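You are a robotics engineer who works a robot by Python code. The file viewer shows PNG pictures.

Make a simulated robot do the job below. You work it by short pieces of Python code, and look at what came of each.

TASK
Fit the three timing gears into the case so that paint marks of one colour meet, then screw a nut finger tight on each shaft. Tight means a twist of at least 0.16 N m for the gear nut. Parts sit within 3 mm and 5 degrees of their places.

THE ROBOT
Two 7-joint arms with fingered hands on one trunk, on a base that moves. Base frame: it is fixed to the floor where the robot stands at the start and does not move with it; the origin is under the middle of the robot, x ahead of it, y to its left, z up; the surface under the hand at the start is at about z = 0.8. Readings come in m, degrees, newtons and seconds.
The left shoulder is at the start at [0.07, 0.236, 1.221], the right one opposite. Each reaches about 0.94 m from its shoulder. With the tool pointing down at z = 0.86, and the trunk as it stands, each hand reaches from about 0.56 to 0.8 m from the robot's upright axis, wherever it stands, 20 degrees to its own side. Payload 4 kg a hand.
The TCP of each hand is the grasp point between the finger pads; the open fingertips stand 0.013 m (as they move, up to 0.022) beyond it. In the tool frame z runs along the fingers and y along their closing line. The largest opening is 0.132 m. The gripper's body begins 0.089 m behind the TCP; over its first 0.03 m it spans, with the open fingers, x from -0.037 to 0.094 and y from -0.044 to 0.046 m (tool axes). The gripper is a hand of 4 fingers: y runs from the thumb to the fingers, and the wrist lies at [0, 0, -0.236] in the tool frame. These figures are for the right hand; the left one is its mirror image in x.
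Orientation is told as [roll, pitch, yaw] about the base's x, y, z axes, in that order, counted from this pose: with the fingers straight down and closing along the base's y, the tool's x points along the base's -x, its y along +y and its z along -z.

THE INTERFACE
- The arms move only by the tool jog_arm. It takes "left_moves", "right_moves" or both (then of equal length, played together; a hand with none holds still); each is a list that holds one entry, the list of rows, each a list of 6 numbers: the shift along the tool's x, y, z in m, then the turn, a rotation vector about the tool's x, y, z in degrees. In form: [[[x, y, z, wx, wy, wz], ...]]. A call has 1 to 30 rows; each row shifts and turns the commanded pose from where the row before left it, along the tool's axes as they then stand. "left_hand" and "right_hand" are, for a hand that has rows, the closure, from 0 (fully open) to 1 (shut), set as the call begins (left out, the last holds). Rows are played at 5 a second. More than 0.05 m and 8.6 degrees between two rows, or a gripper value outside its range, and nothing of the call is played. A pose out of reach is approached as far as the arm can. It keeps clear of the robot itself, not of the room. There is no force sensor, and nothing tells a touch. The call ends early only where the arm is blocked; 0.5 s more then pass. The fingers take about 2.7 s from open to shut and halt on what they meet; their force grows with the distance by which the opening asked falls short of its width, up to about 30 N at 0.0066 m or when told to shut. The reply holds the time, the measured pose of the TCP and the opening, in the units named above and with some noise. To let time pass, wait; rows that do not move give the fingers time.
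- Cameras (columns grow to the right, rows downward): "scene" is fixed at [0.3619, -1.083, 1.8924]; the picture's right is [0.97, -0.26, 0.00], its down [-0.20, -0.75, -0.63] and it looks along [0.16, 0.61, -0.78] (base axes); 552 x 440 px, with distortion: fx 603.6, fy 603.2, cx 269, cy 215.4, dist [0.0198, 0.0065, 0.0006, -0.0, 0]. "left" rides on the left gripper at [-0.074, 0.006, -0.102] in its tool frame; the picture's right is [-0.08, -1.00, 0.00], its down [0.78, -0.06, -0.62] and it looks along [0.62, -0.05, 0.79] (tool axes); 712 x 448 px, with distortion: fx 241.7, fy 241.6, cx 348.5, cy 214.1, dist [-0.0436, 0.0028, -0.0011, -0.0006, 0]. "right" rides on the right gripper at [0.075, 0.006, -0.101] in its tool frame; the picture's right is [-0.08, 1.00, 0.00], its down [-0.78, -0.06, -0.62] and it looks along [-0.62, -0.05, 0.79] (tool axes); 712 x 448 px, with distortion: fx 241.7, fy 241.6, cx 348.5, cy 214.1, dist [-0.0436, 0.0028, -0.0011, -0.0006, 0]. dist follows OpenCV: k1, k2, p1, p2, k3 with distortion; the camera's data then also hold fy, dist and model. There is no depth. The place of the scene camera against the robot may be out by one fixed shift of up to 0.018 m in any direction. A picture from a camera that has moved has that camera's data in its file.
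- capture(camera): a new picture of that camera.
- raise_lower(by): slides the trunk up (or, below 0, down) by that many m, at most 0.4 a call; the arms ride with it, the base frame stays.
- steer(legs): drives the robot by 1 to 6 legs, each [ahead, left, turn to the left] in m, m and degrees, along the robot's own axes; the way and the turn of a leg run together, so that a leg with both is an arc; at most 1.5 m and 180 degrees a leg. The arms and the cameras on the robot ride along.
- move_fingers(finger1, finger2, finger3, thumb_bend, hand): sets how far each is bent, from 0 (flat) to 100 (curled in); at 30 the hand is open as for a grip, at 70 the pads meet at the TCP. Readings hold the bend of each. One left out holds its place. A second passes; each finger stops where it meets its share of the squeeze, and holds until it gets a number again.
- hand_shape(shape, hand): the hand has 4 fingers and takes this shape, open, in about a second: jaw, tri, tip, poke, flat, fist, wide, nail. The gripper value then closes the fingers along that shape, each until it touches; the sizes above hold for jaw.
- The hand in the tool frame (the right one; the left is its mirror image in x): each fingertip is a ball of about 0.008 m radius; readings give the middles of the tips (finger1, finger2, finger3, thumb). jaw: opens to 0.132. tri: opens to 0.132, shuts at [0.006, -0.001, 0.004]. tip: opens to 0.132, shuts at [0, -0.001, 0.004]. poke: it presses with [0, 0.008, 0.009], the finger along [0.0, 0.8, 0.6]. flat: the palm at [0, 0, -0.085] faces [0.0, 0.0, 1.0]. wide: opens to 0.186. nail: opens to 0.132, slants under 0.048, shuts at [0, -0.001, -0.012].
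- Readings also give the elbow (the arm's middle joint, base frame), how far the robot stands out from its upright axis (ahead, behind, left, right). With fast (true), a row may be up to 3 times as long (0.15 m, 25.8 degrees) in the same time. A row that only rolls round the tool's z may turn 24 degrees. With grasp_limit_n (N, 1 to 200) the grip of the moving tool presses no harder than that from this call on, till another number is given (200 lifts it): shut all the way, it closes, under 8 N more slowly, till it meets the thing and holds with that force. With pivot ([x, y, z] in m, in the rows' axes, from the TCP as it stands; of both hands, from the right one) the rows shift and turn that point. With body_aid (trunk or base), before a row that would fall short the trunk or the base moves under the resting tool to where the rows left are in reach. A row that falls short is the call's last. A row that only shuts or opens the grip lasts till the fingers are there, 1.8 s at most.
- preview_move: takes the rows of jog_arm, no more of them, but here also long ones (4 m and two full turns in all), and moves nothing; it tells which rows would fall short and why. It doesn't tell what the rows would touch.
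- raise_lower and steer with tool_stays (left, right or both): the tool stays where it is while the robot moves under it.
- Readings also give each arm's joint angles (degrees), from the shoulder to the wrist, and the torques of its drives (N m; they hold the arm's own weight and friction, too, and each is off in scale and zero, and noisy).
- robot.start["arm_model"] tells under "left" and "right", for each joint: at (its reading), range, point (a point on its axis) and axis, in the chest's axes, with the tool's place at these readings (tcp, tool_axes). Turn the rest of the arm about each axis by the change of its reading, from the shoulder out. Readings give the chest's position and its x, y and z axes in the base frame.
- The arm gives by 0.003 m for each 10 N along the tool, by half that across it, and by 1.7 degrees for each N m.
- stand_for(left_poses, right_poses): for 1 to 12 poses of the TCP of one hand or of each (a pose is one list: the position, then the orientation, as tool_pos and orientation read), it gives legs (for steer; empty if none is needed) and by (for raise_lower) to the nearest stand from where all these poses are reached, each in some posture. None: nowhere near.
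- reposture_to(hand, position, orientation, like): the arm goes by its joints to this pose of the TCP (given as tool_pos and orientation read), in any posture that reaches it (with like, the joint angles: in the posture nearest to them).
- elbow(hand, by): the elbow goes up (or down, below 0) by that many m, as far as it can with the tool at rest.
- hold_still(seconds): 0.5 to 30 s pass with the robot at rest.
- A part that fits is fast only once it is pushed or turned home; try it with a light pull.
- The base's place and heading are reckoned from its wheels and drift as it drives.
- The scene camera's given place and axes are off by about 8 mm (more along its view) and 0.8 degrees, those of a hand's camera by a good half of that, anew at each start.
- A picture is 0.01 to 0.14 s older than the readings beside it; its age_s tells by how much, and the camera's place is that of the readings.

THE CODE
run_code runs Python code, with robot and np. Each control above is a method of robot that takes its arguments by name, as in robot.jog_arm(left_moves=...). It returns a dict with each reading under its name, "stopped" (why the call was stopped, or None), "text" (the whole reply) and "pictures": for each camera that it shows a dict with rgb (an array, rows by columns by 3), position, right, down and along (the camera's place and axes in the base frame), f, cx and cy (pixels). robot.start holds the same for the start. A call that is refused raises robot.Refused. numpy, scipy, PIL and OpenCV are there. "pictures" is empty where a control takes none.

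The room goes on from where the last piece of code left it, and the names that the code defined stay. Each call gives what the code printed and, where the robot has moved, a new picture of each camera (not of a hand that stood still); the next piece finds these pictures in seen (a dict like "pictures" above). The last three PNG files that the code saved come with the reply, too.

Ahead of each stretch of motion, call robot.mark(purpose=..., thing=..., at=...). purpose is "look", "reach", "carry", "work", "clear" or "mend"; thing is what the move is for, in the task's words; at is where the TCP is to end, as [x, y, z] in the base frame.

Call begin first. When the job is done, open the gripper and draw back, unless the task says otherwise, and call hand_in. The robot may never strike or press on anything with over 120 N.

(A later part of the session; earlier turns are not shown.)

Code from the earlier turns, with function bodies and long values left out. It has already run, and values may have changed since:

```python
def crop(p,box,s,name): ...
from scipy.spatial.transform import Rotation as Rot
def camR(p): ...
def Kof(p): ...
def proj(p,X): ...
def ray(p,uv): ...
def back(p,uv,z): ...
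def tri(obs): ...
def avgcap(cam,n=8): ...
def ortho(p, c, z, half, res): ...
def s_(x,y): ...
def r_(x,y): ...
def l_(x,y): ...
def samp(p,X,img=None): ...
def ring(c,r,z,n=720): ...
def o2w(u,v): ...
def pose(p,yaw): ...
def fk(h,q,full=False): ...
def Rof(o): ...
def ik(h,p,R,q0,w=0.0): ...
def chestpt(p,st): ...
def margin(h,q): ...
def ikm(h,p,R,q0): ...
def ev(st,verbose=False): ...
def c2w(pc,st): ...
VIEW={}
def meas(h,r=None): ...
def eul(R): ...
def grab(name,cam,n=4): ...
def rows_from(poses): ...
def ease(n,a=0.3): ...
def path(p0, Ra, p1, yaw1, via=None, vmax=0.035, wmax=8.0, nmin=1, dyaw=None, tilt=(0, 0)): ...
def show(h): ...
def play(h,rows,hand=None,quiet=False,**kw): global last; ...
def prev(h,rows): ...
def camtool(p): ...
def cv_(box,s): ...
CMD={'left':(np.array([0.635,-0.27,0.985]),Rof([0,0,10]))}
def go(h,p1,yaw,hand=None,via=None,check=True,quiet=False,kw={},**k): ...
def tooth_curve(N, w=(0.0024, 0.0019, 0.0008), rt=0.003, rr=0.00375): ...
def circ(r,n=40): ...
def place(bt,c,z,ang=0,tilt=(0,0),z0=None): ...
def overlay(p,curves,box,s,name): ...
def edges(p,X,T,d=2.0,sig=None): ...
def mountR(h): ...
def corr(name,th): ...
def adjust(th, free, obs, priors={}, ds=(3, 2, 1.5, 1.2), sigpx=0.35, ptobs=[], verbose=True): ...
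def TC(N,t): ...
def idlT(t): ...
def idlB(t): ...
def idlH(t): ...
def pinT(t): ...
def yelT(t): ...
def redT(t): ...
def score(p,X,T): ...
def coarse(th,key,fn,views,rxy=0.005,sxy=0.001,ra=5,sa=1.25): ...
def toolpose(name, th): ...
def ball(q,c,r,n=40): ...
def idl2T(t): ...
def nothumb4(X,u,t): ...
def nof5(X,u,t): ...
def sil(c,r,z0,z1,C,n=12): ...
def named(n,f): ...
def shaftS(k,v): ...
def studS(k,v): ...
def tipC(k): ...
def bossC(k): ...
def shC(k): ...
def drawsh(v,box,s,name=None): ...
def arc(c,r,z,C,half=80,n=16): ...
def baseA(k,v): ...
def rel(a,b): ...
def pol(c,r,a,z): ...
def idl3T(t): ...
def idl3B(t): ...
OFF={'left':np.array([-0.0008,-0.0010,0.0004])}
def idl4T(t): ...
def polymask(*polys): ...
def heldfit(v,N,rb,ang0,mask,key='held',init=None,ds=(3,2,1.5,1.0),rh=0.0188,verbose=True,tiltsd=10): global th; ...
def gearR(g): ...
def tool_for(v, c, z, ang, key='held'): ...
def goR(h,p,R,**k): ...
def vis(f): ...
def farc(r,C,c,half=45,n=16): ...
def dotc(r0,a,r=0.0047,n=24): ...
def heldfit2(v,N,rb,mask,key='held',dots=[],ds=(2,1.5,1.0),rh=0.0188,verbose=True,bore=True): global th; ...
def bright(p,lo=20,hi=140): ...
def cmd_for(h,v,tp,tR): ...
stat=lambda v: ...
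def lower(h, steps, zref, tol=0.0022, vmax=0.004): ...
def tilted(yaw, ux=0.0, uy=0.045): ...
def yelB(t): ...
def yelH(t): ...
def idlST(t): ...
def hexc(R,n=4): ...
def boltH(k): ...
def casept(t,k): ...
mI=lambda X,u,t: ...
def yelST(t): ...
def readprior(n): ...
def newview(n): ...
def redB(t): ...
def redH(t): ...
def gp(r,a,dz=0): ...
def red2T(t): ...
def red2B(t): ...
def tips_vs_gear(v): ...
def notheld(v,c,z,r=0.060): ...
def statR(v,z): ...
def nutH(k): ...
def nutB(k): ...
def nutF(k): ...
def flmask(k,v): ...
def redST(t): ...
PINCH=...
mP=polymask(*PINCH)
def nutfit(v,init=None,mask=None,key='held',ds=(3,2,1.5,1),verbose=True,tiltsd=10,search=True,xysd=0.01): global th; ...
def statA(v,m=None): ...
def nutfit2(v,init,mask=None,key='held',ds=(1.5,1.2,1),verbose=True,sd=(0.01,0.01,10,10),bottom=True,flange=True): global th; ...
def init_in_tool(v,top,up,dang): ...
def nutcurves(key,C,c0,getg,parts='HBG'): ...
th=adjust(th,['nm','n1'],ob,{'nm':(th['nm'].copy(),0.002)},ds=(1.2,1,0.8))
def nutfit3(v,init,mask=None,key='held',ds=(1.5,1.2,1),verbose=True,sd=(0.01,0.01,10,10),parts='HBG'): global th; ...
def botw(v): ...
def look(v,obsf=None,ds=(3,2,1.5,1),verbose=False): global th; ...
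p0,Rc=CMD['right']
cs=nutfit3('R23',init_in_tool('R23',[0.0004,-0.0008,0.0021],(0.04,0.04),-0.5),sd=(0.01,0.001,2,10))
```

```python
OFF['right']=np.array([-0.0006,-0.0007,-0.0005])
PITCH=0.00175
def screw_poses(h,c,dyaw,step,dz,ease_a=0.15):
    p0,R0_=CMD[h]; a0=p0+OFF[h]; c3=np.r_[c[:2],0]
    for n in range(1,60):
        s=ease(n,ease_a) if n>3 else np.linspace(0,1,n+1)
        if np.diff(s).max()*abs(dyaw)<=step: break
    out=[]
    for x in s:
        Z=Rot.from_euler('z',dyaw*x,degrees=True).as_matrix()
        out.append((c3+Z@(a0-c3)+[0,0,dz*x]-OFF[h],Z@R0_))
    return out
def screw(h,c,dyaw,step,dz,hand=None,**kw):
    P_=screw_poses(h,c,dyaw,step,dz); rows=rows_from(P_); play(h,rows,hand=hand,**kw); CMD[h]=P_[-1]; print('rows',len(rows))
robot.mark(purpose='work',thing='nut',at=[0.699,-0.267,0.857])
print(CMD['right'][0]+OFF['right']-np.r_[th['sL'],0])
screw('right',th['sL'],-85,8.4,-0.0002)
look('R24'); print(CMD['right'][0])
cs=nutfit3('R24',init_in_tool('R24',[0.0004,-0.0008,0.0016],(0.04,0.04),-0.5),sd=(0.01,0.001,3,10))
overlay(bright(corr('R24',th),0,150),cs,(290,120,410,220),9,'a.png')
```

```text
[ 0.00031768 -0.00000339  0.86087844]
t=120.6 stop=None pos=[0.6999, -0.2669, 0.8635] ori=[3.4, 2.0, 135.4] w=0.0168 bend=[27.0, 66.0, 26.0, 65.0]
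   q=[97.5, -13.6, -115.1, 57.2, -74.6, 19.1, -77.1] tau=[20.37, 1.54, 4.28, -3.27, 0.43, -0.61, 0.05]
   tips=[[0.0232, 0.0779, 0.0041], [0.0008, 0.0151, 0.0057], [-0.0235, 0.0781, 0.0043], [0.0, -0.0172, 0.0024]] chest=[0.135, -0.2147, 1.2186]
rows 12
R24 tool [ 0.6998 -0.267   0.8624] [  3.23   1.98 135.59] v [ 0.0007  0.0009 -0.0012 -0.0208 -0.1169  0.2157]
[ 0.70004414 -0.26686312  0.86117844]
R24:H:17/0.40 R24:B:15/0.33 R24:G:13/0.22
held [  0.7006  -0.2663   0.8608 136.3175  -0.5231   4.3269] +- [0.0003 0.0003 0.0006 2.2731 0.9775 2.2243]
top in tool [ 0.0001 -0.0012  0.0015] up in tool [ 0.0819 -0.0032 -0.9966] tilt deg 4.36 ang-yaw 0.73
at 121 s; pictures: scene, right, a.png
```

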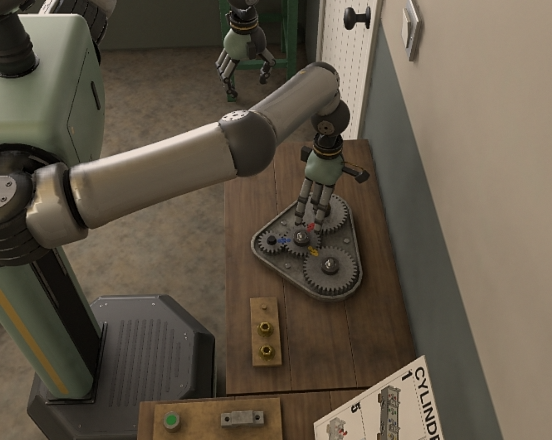

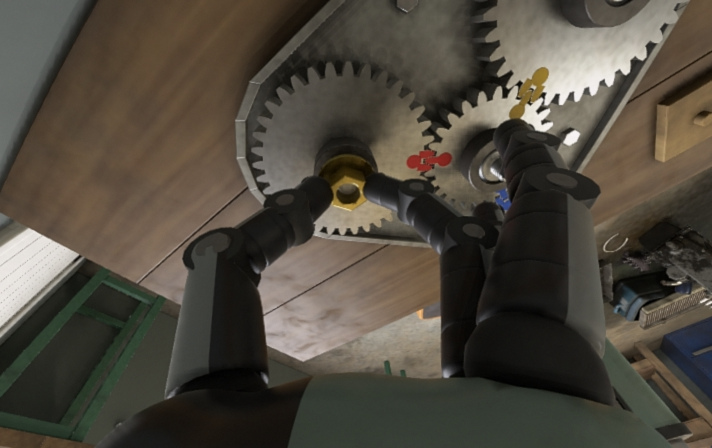

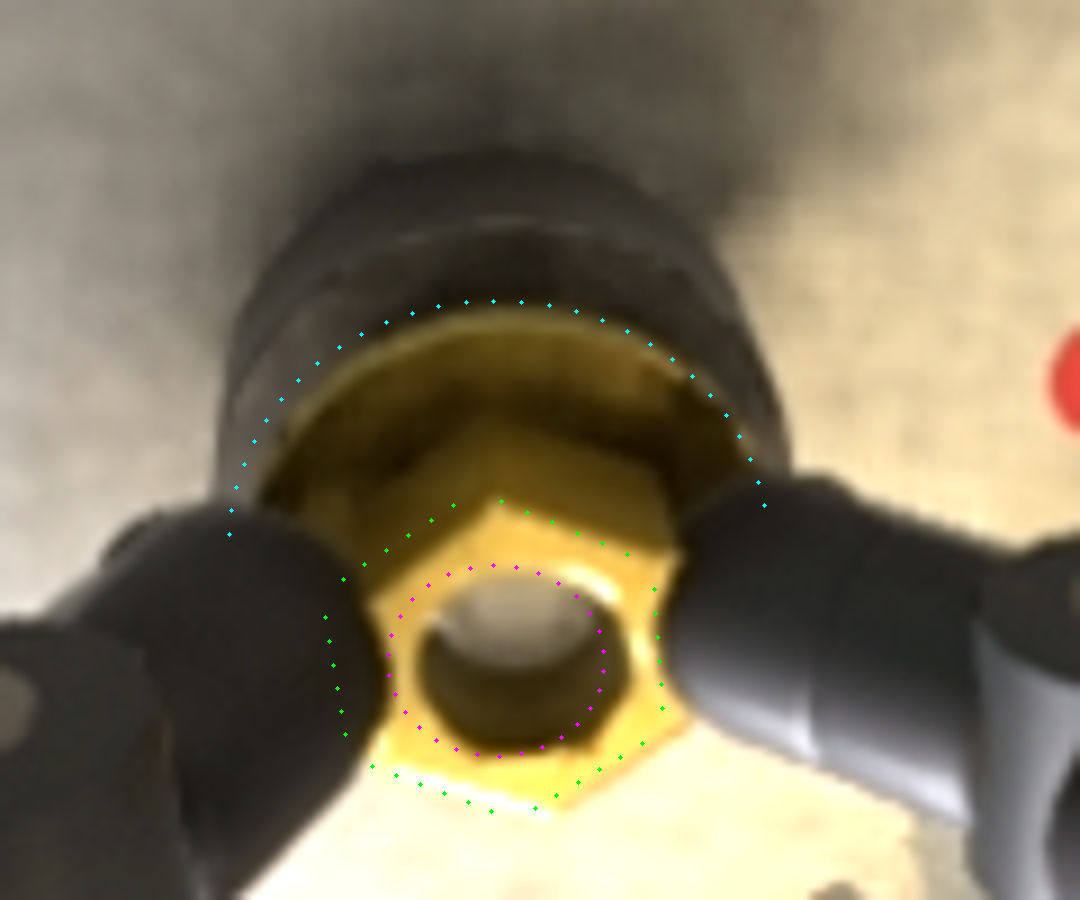

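```python
def nutz(v,k,zr=(0.853,0.868),mask=None,draw='a.png',parts='HBG'):
    global th
    mask=mask or mP; q=corr(v,th); score(VIEW[v],*circ_dummy); q=corr(v,th); t=dict(th); best=(-1,None)
    fs=nutcurves('held',VIEW[v]['position'],th[k],lambda t:t['held'],parts)
    def sc(f):
        X,T=f(t); m=mask(X,proj(q,X),t); return score(q,X[m],T[m])*m.sum() if m.any() else 0
    for z in np.arange(zr[0],zr[1],0.0003):
        t['held']=np.r_[th[k][:2],z,0,0,0]; s0=sum(sc(f) for f in fs[1:])
        for a in range(0,60,3):
            t['held'][3]=a; X,T=fs[0](t); m=mask(X,proj(q,X),t); s=s0+score(q,X[m],T[m])*24
            if s>best[0]: best=(s,t['held'].copy())
    cs=nutfit3(v,best[1],mask=mask,sd=(0.00012,0.002,4,0.3),verbose=False,parts=parts,ds=(1.2,1)); g=th['held']; pos,Rt=toolpose(v,th)
    print('nut',g.round(4),'in tool',(Rt.T@(g[:3]-pos)).round(4),'hex-yaw',round((g[3]-eul(Rt)[2]+30)%60-30,1))
    if draw: overlay(bright(corr(v,th),0,170),cs,(290,120,410,220),9,draw)
    return g.copy()
circ_dummy=place(circ(0.01),(0.6,-0.3),0.8)
for v in ['R21','R22','R23','R24']: nutz(v,'sL',draw='b.png')
screw('right',th['sL'],-232,16,-0.0010,fast=True)
look('R25'); print(CMD['right'][0]); nutz('R25','sL')
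```

```text
nut [ 0.6993 -0.2673  0.8619 45.3617 -0.1418  0.1691] in tool [-0.0003 -0.0006  0.0029] hex-yaw 5.3
nut [ 0.6993 -0.2673  0.8622 39.7686 -0.0986  0.0965] in tool [ 0.0007 -0.0005  0.0006] hex-yaw -0.3
nut [ 0.6993 -0.2673  0.8622 39.7946 -0.0887  0.0808] in tool [ 0.0005 -0.0007  0.0005] hex-yaw -0.2
nut [ 0.6993 -0.2672  0.8616 18.7959  0.0729  0.0936] in tool [-0.0002  0.0004  0.0007] hex-yaw 3.2
t=124.3 stop=None pos=[0.7018, -0.2663, 0.862] ori=[3.2, 1.9, -97.2] w=0.0169 bend=[27.0, 67.0, 26.0, 64.0]
   q=[93.6, -4.7, -103.6, 66.4, -75.6, 6.4, 156.0] tau=[19.87, 0.08, 5.96, -1.74, 0.71, -0.46, 0.09]
   tips=[[0.0232, 0.0779, 0.0041], [0.0005, 0.0132, 0.0051], [-0.0235, 0.0781, 0.0043], [0.0, -0.0182, 0.0024]] chest=[0.135, -0.2163, 1.2116]
rows 17
R25 tool [ 0.7006 -0.2676  0.8613] [  3.21   1.72 -97.13] v [ 0.0003 -0.0024 -0.0005  0.0541  0.0596  0.0636]
[ 0.70025447 -0.26633217  0.86017844]
nut [ 0.6993 -0.2673  0.8603 25.3163 -0.1301  0.0454] in tool [ 0.0001 -0.0013  0.0009] hex-yaw 2.5
at 124 s; pictures: scene, right, b.png, a.png
```

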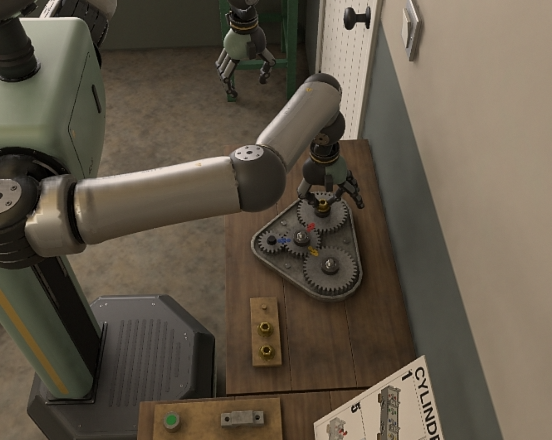

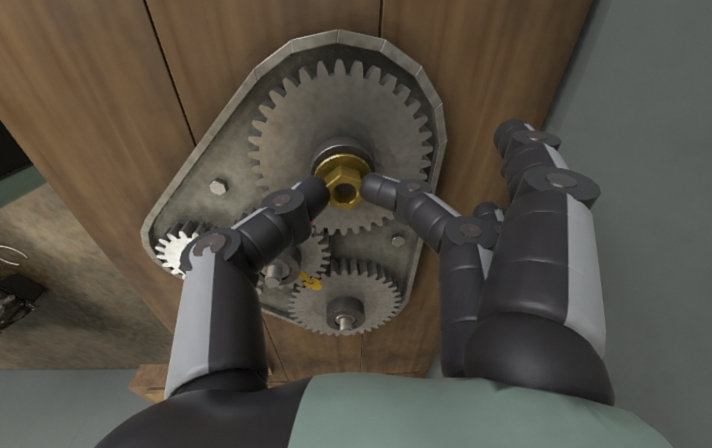

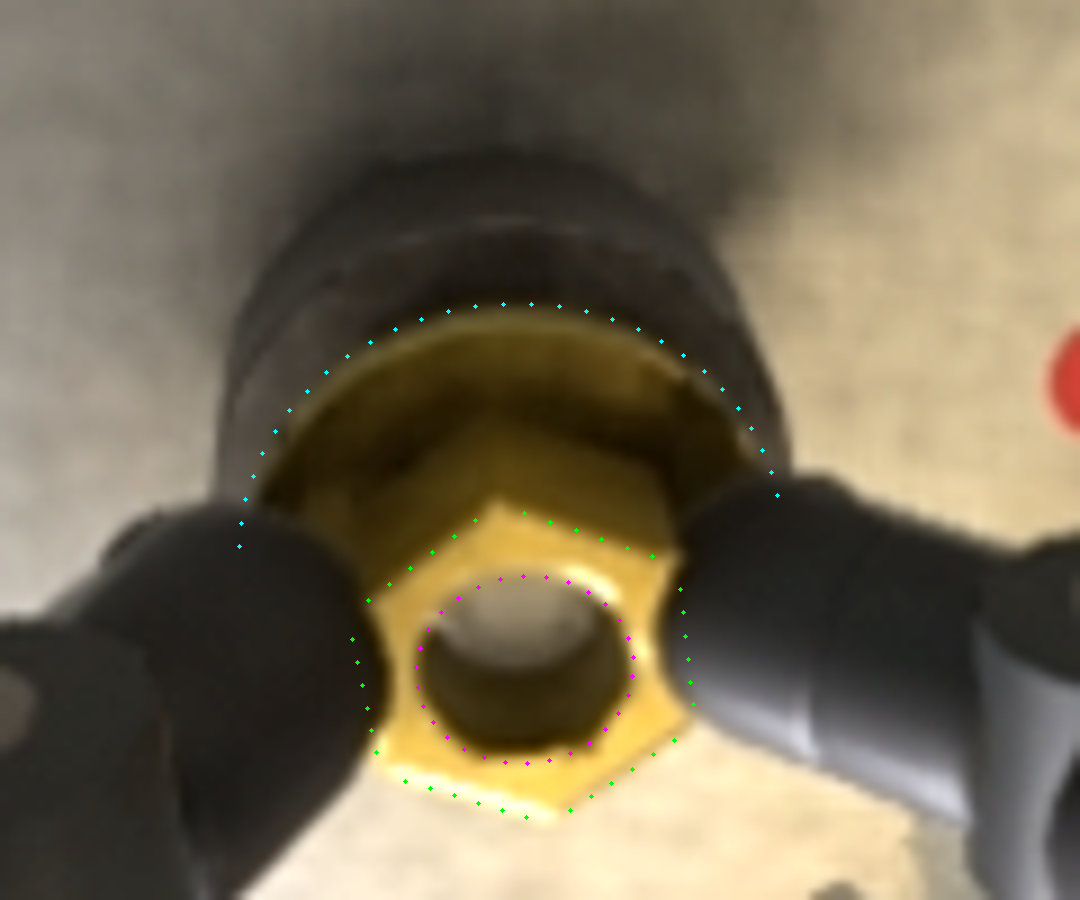

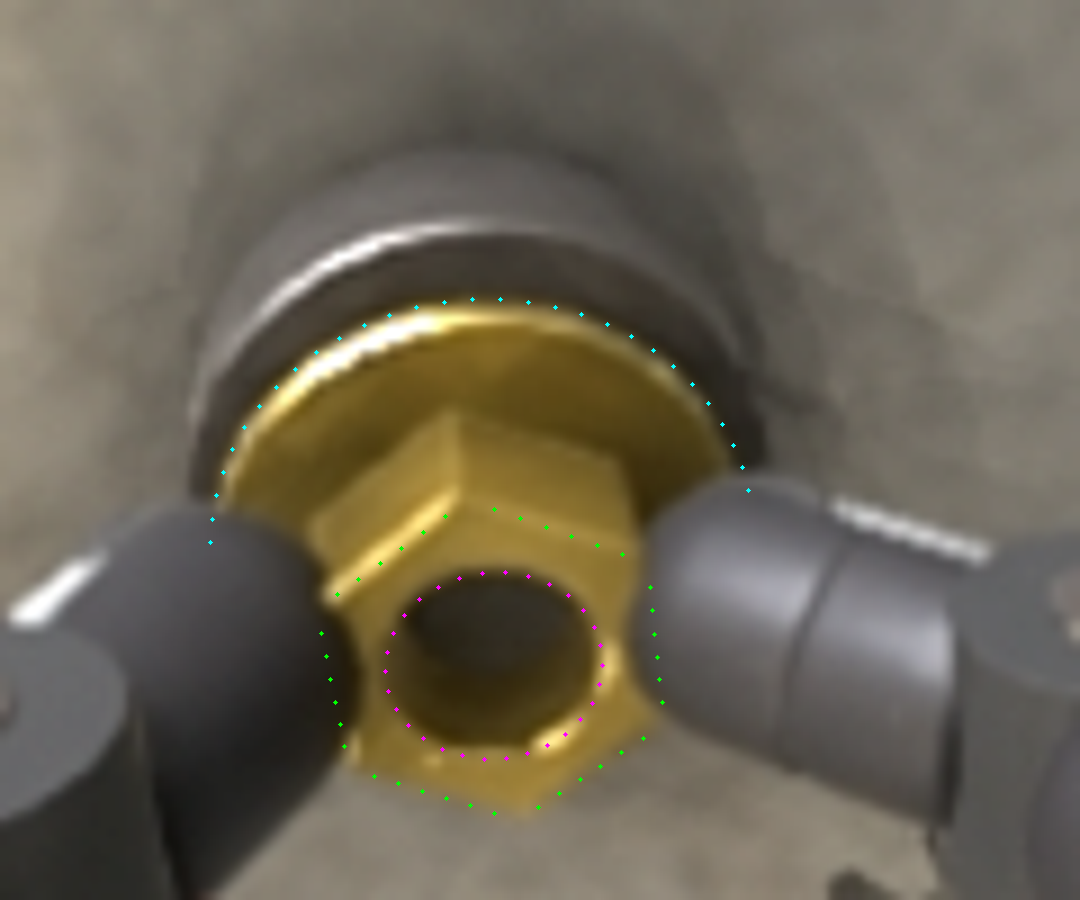

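```python
robot.mark(purpose='work',thing='nut',at=[0.699,-0.267,0.857])
last=robot.hand_shape(shape='jaw',hand='right'); show('right')
def rewind(h,k,ztop,yaw1,hand=0.73,step=23,yoff=0.0010,lift=0.0,fast=True):
    p0,R0_=CMD[h]; e0=eul(R0_); dy=(yaw1-e0[2])%360
    if dy<100: dy+=360
    for n in range(3,40):
        s=ease(n,0.2)
        if np.diff(s).max()*dy<=step: break
    P_=[]; a0=p0+OFF[h]-np.r_[th[k][:2],0]; l0=R0_.T@np.r_[a0[:2],0]
    for x in s:
        R=Rof([e0[0]*(1-x),e0[1]*(1-x),e0[2]+dy*x]); l=l0*(1-x)+np.array([0,yoff,0])*x; w=R@l
        P_.append((np.r_[th[k][:2]+w[:2],a0[2]*(1-x)+(ztop+0.0012)*x+lift*np.sin(np.pi*x)]-OFF[h],R))
    rows=rows_from(P_); play(h,rows,hand=hand,**({'fast':True} if fast else {})); CMD[h]=P_[-1]; print('rows',len(rows),'turn',round(dy,1))
rewind('right','sL',0.8603,205.3,lift=0.002)
HANDJ=[[(160,250),(250,190),(280,172),(316,172),(316,150),(372,150),(372,125),(480,125),(580,170),(640,448),(420,448),(420,290),(380,235),(325,212),(315,235),(262,275),(268,448),(160,448)]]
mH=polymask(*HANDJ)
look('R26'); print(CMD['right'][0]); nutz('R26','sL')
```

```text
t=125.2 stop=None pos=[0.7006, -0.2664, 0.8593] ori=[3.1, 1.8, -97.0] w=0.1312 bend=[30.0, 35.0, 30.0, 32.0]
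   q=[93.4, -4.7, -103.6, 66.4, -75.5, 6.4, 155.9] tau=[22.03, 1.6, 5.8, -1.25, -0.06, -0.06, -0.04]
   tips=[[0.0234, 0.0739, 0.0048], [0.0004, 0.0649, 0.0087], [-0.0224, 0.0741, 0.0054], [-0.0005, -0.0697, 0.0061]] chest=[0.1373, -0.2155, 1.2129]
t=128.9 stop=None pos=[0.7019, -0.2674, 0.8616] ori=[0.2, 0.0, -154.3] w=0.0345 bend=[59.0, 59.0, 59.0, 60.0]
   q=[105.9, -12.1, -127.0, 67.9, -56.9, 28.6, -135.4] tau=[21.43, 3.96, 3.81, -3.84, -0.2, 0.06, -0.03]
   tips=[[0.0232, 0.0256, 0.0047], [0.0, 0.026, 0.0044], [-0.0228, 0.0243, 0.0048], [0.0, -0.0279, 0.0046]] chest=[0.1369, -0.2163, 1.2149]
rows 16 turn 302.2
R26 tool [ 0.7002 -0.2675  0.8617] [   0.16   -0.03 -154.32] v [-0.0012 -0.0008  0.0001  0.0483 -0.0392  0.0089]
[ 0.70044718 -0.26745044  0.862     ]
nut [ 0.6993 -0.2673  0.8605 28.7061 -0.0891  0.0954] in tool [-0.0007 -0.0006  0.0011] hex-yaw 3.0
at 129 s; pictures: scene, right, a.png
```

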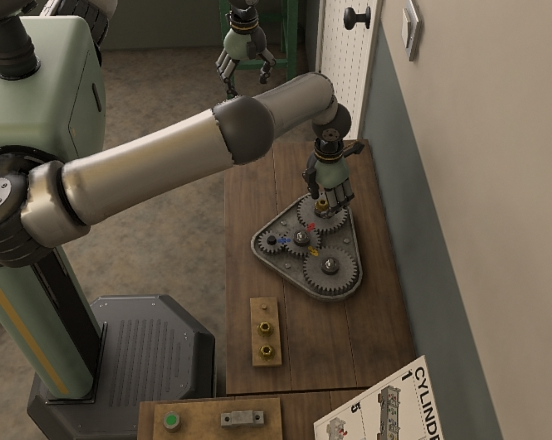

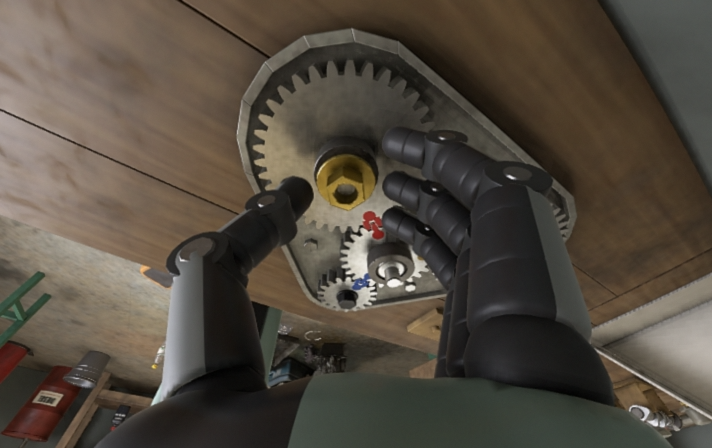

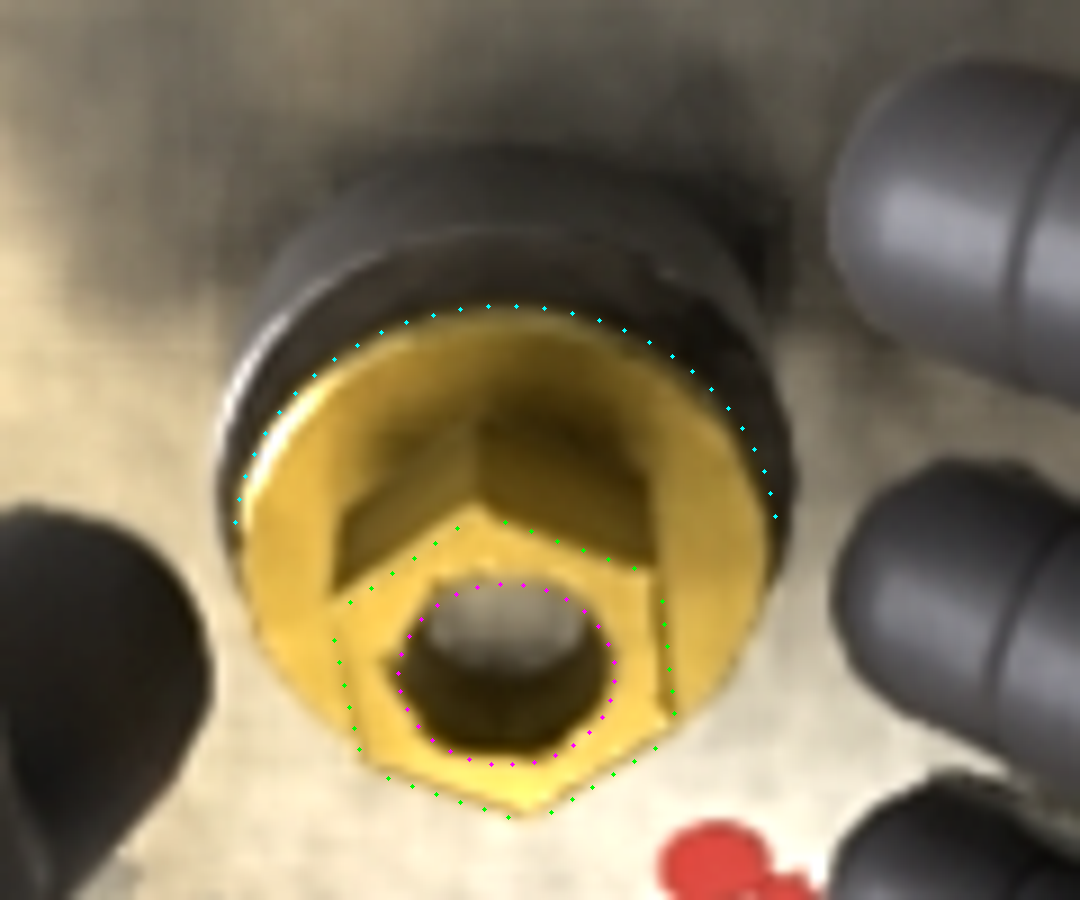

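```python
play('right',[[0]*6],hand=1.0,grasp_limit_n=15)
try: screw('right',th['sL'],-300,21,-0.00146)
except robot.Refused as e:
    print('refused',e); screw('right',th['sL'],-300,21,-0.00146,fast=True)
look('R27'); print(CMD['right'][0])
PINCHJ=PINCH+[[(325,145),(335,125),(400,125),(480,170),(400,185),(335,170)],[(352,218),(365,208),(420,215),(420,260),(360,240)]]; mPJ=polymask(*PINCHJ)
nutz('R27','sL',mask=mPJ,parts='HB')
```

```text
t=130.4 stop=None pos=[0.702, -0.2674, 0.8612] ori=[0.1, -0.1, -154.5] w=0.0122 bend=[70.0, 65.0, 70.0, 64.0]
   q=[105.8, -12.2, -127.0, 67.7, -56.9, 28.7, -135.3] tau=[21.19, 4.45, 3.69, -3.98, -0.16, -0.22, -0.07]
   tips=[[0.0239, 0.0079, 0.0047], [0.0005, 0.0175, 0.0052], [-0.0234, 0.0083, 0.005], [0.0006, -0.0192, 0.0042]] chest=[0.1368, -0.2162, 1.2149]
t=134.3 stop=None pos=[0.7001, -0.2656, 0.8607] ori=[-0.3, -0.4, -94.7] w=0.0099 bend=[74.0, 64.0, 74.0, 65.0]
   q=[94.9, -9.2, -109.1, 60.1, -75.2, 14.1, 151.8] tau=[22.79, 2.96, 4.89, -3.13, 0.44, -1.26, 0.06]
   tips=[[0.023, -0.0001, 0.0015], [-0.0005, 0.0169, 0.006], [-0.0228, -0.0004, 0.0022], [0.0001, -0.0164, 0.0028]] chest=[0.1341, -0.2146, 1.2188]
rows 17
R27 tool [ 0.6991 -0.2671  0.86  ] [ -0.33  -0.31 -94.79] v [-0.0008 -0.001   0.0003  0.0528 -0.034   0.0385]
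[ 0.70101646 -0.26662829  0.86054   ]
nut [ 0.6993 -0.2672  0.8581 27.107   0.0078  0.0497] in tool [-0.0002  0.0003  0.0019] hex-yaw 1.9
at 134 s; pictures: scene, right, a.png
```

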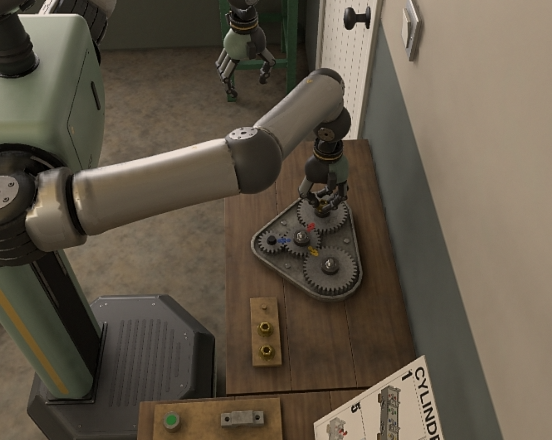

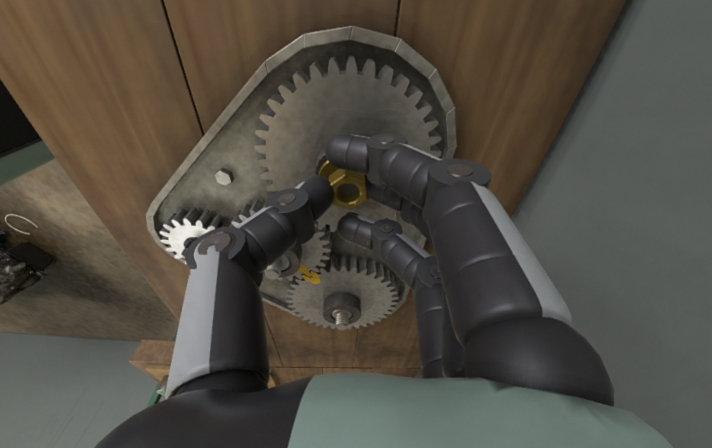

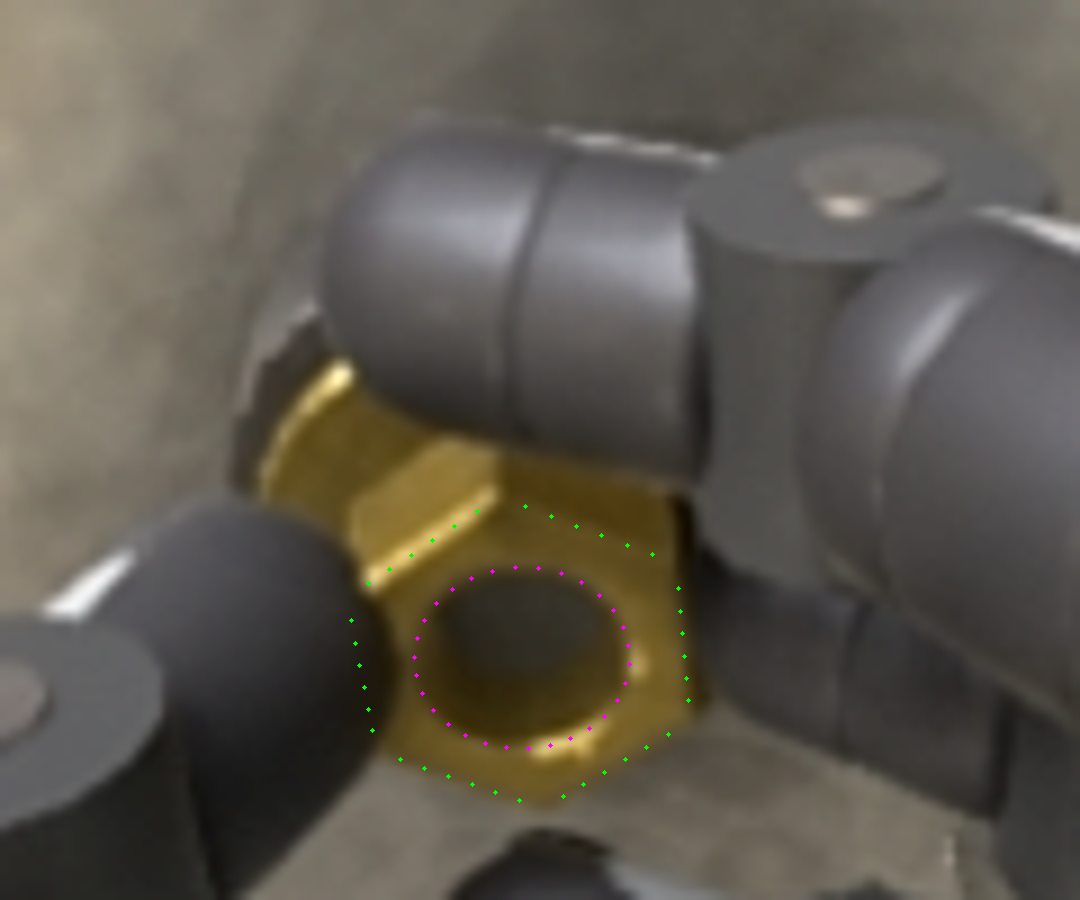

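```python
def rewind(h,k,ztop,yaw1,hand=None,step=23.5,yoff=0.0003,lift=0.0,fast=False):
    p0,R0_=CMD[h]; e0=eul(R0_); dy=(yaw1-e0[2])%360
    if dy<30: dy+=360
    for n in range(3,40):
        s=ease(n,0.2)
        if np.diff(s).max()*dy<=step: break
    P_=[]; a0=p0+OFF[h]-np.r_[th[k][:2],0]; l0=R0_.T@np.r_[a0[:2],0]
    for x in s:
        R=Rof([e0[0]*(1-x),e0[1]*(1-x),e0[2]+dy*x]); l=l0*(1-x)+np.array([0,yoff,0])*x; w=R@l
        P_.append((np.r_[th[k][:2]+w[:2],a0[2]*(1-x)+(ztop+0.0011)*x+lift*np.sin(np.pi*x)]-OFF[h],R))
    rows=rows_from(P_)
    try: play(h,rows,hand=hand,**({'fast':True} if fast else {}))
    except robot.Refused as e: print('refused:',e); play(h,rows,hand=hand,fast=True)
    CMD[h]=P_[-1]; print('rows',len(rows),'turn',round(dy,1))
play('right',[[0]*6],hand=0.73)
rewind('right','sL',0.8582,207)
look('R28'); print(CMD['right'][0]); nutz('R28','sL')
```

```text
t=135.9 stop=None pos=[0.7021, -0.2659, 0.8598] ori=[-0.2, -0.2, -94.6] w=0.0369 bend=[60.0, 59.0, 60.0, 58.0]
   q=[95.0, -9.2, -109.2, 59.8, -75.1, 14.1, 151.4] tau=[21.76, 1.54, 4.63, -1.93, -0.13, -0.03, -0.02]
   tips=[[0.0227, 0.025, 0.0051], [-0.0004, 0.0259, 0.0048], [-0.0236, 0.025, 0.0051], [0.0001, -0.0285, 0.0029]] chest=[0.1367, -0.2145, 1.2182]
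t=139.6 stop=None pos=[0.7022, -0.2655, 0.8594] ori=[0.1, -0.2, -152.9] w=0.0361 bend=[60.0, 59.0, 59.0, 59.0]
   q=[104.1, -12.0, -125.1, 66.1, -59.5, 27.2, -139.0] tau=[21.04, 2.92, 4.04, -3.66, -0.09, 0.11, 0.02]
   tips=[[0.0227, 0.025, 0.0051], [-0.0004, 0.0259, 0.0048], [-0.0225, 0.0259, 0.0043], [0.0001, -0.0285, 0.0029]] chest=[0.138, -0.2157, 1.2168]
rows 16 turn 301.7
R28 tool [ 0.7009 -0.2668  0.8594] [   0.17   -0.23 -152.82] v [-0.0003 -0.0013 -0.0003 -0.0468 -0.0149 -0.0194]
[ 0.70015602 -0.26681366  0.8598    ]
nut [ 0.6994 -0.2672  0.8591 28.2333 -0.0569  0.0073] in tool [-0.0015 -0.0003  0.0003] hex-yaw 1.0
at 140 s; pictures: scene, right, a.png
```

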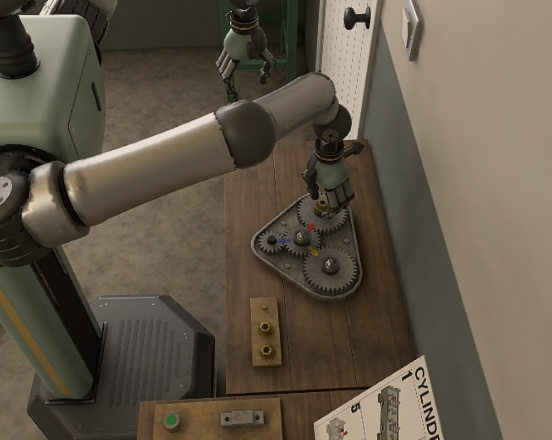

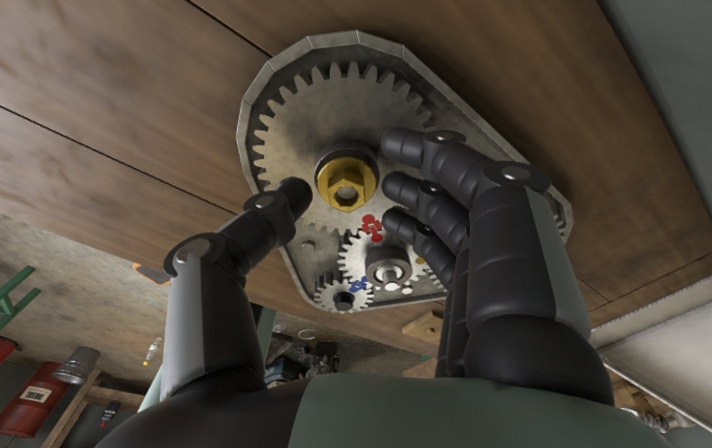

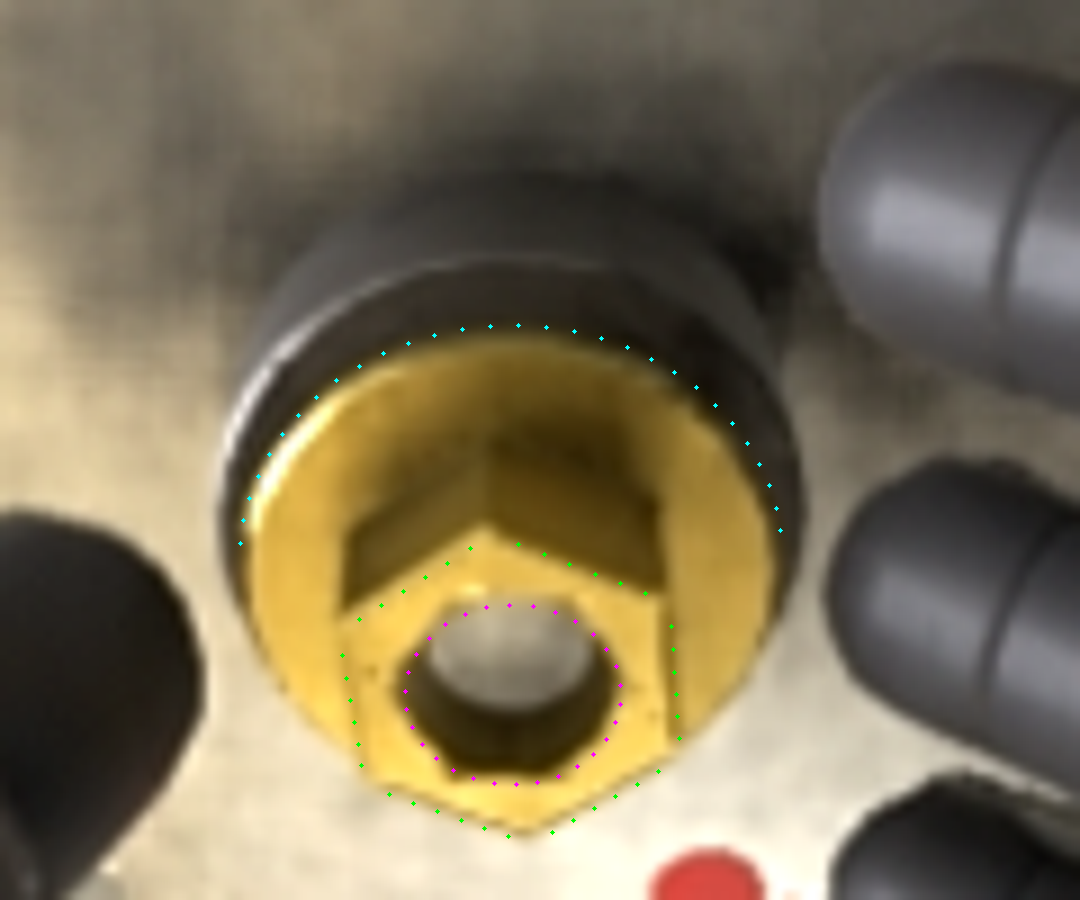

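```python
def grip_nut(v,k,ztop,force=15,gain=0.7,dyaw=0):
    pos,Rt=toolpose(v,th); want=np.r_[th[k][:2],ztop+0.0011]+Rt@[0,0.0003,0]; d=(want-pos)*gain
    p0,R0_=CMD['right']; R1=Rot.from_euler('z',dyaw,degrees=True).as_matrix()@R0_
    rows=rows_from([(p0,R0_),(p0+d,R1)])+[[0]*6]*4
    play('right',rows,hand=1.0,grasp_limit_n=force,quiet=True); CMD['right']=(p0+d,R1); print('grip corr',d.round(4),last['right_bend'],last['right_joint torques'][6])
def stroke(k,dyaw,step=22):
    # keep the commanded offset from the axis shrinking to the nominal one
    p0,R0_=CMD['right']; P_=screw_poses('right',th[k],dyaw,step,PITCH*dyaw/360,0.2); n=len(P_)-1; out=[]
    for i,(p,R) in enumerate(P_):
        nom=np.r_[th[k][:2],0]+R@[0,0.0003,0]-OFF['right']; w=min(1,i/max(n,12)*2); out.append((np.r_[p[:2]*(1-w)+nom[:2]*w,p[2]],R))
    play('right',rows_from(out)); CMD['right']=out[-1]
OFF['right']=np.array([0.0,-0.0003,-0.0004])
grip_nut('R28','sL',0.8591)
stroke('sL',-300)
look('R29'); g=nutz('R29','sL',mask=mPJ,parts='HB',draw='b.png')
if abs(last['right_joint torques'][6])<0.15:
    play('right',[[0]*6],hand=0.73,quiet=True)
    rewind('right','sL',0.8577,207+0)
    look('R30'); nutz('R30','sL')
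```

```text
grip corr [-0.0009 -0.0005  0.0006] [70.0, 65.0, 68.0, 64.0] 0.01
t=144.9 stop=None pos=[0.6985, -0.2667, 0.8591] ori=[0.0, -0.1, -93.5] w=0.008 bend=[76.0, 64.0, 74.0, 65.0]
   q=[93.7, -8.5, -107.6, 60.5, -75.8, 11.9, 150.2] tau=[22.31, 2.52, 5.36, -2.1, 0.2, -0.85, 0.08]
   tips=[[0.0231, -0.0047, 0.0023], [-0.0002, 0.0176, 0.006], [-0.0236, 0.0, 0.0017], [0.0004, -0.0153, 0.0031]] chest=[0.1364, -0.2152, 1.2222]
R29 tool [ 0.6985 -0.2676  0.8587] [ -0.01  -0.12 -93.4 ] v [-0.0002 -0.0012  0.      0.0626 -0.0246  0.1064]
nut [ 0.6995 -0.2673  0.8576 34.697   0.0008 -0.0189] in tool [0.0004 0.001  0.0011] hex-yaw 8.1
t=150.3 stop=None pos=[0.7005, -0.267, 0.8596] ori=[-0.2, 0.0, -152.8] w=0.0359 bend=[60.0, 59.0, 60.0, 59.0]
   q=[103.5, -11.6, -125.3, 66.7, -58.7, 26.6, -138.6] tau=[20.93, 2.93, 4.3, -3.91, -0.07, 0.02, 0.02]
   tips=[[0.0228, 0.0249, 0.0051], [-0.0001, 0.0261, 0.0048], [-0.0231, 0.0245, 0.004], [-0.0001, -0.0285, 0.0047]] chest=[0.1368, -0.2153, 1.2203]
rows 16 turn 300.0
R30 tool [ 0.6997 -0.267   0.8583] [  -0.17    0.02 -152.87] v [-0.001  -0.0009 -0.0007  0.0558 -0.036   0.1428]
nut [ 0.6994 -0.2673  0.8578 36.4302 -0.065   0.061 ] in tool [-0.0004  0.0001  0.0005] hex-yaw 9.3
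at 150 s; pictures: scene, b.png, a.png
```

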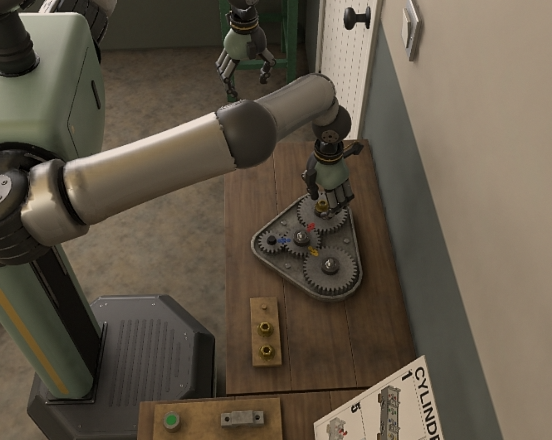

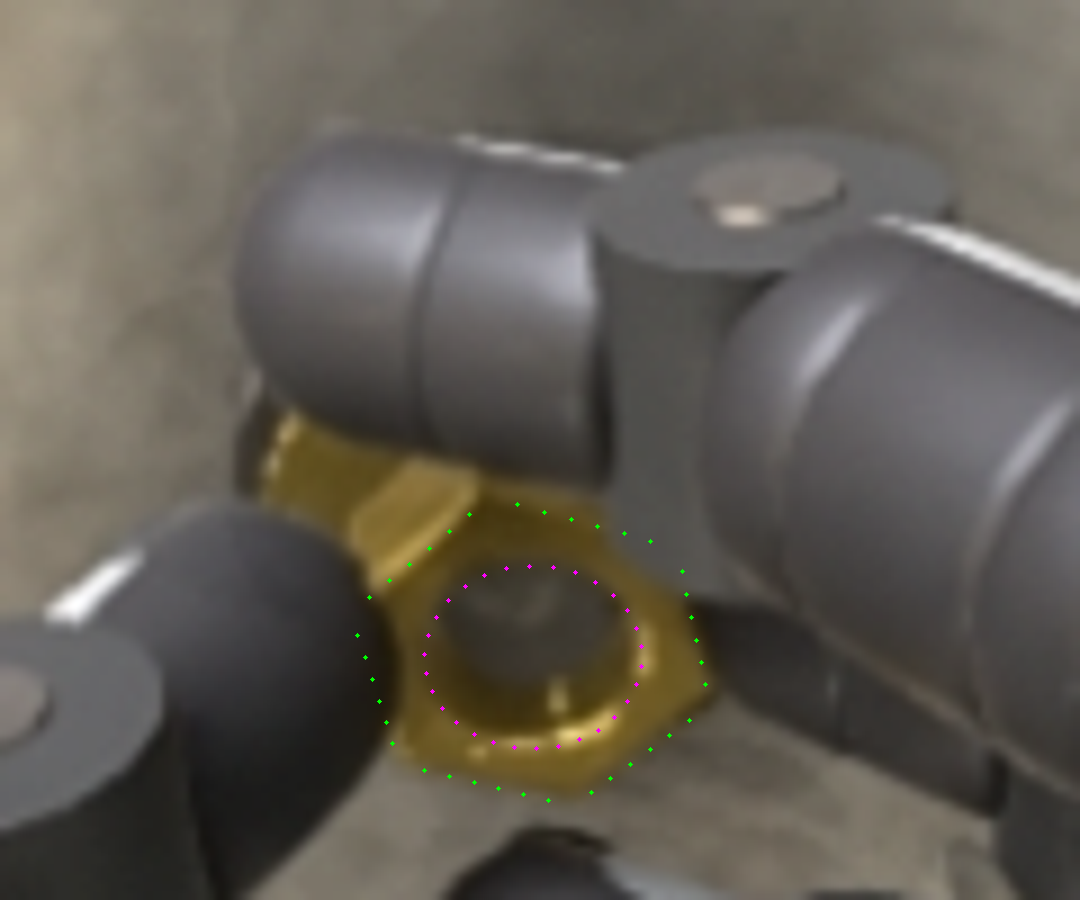

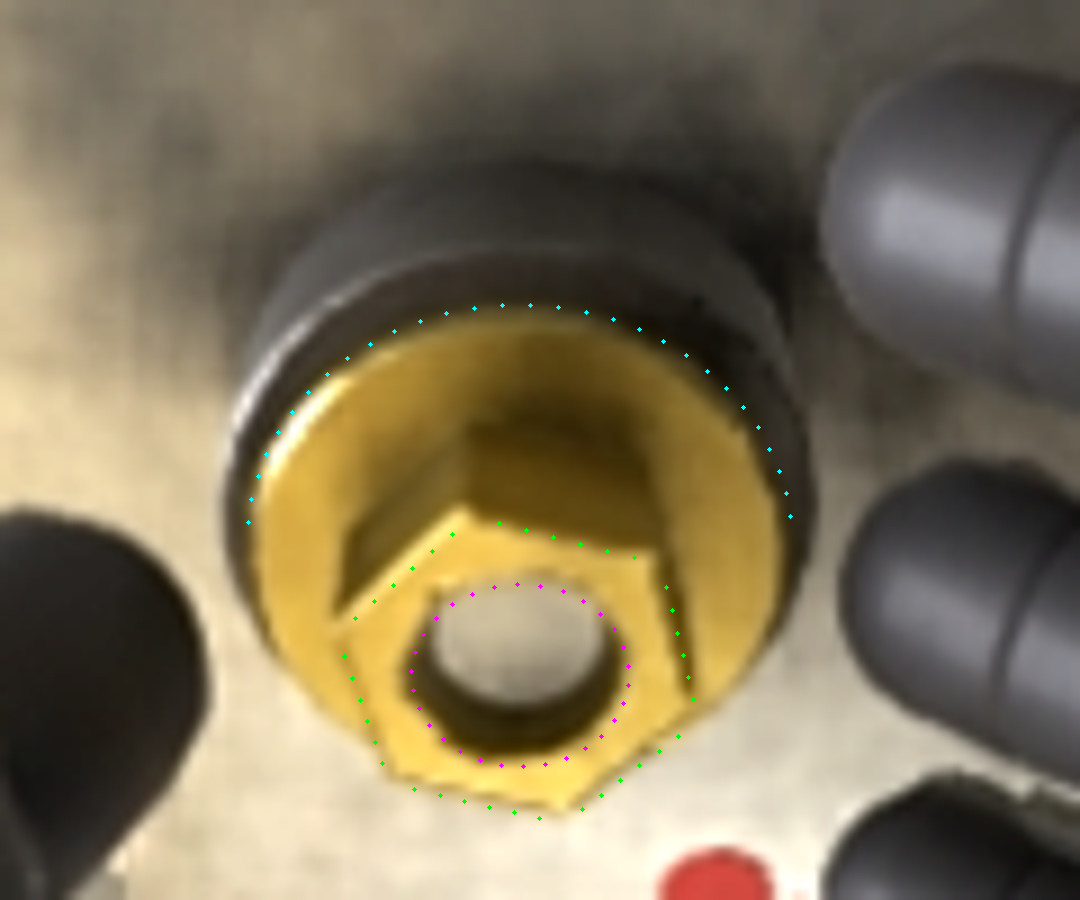

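```python
grip_nut('R30','sL',0.8574,force=20,dyaw=9)
stroke('sL',-30,step=10)
look('R31'); g=nutz('R31','sL',mask=mPJ,parts='HB')
```

```text
grip corr [-0.0001 -0.0004  0.0001] [68.0, 65.0, 68.0, 63.0] 0.07
t=153.1 stop=None pos=[0.7002, -0.2647, 0.8585] ori=[0.1, -0.1, -174.1] w=0.0104 bend=[75.0, 64.0, 76.0, 65.0]
   q=[101.1, -11.0, -121.1, 64.9, -63.5, 23.5, -120.6] tau=[22.02, 4.52, 3.27, -4.35, -0.51, -0.84, 0.01]
   tips=[[0.0226, -0.0029, 0.0001], [0.0005, 0.0183, 0.0062], [-0.0232, -0.0041, -0.0009], [-0.0001, -0.0146, 0.0017]] chest=[0.1364, -0.2148, 1.2204]
R31 tool [ 0.6991 -0.2649  0.8582] [   0.04   -0.11 -174.15] v [-0.0018 -0.0008 -0.0006  0.028  -0.0277 -0.0104]
nut [ 0.6994 -0.2671  0.8574 20.4591 -0.0146 -0.0157] in tool [0.0001 0.0022 0.0009] hex-yaw 14.6
at 153 s; pictures: scene, right, a.png
```

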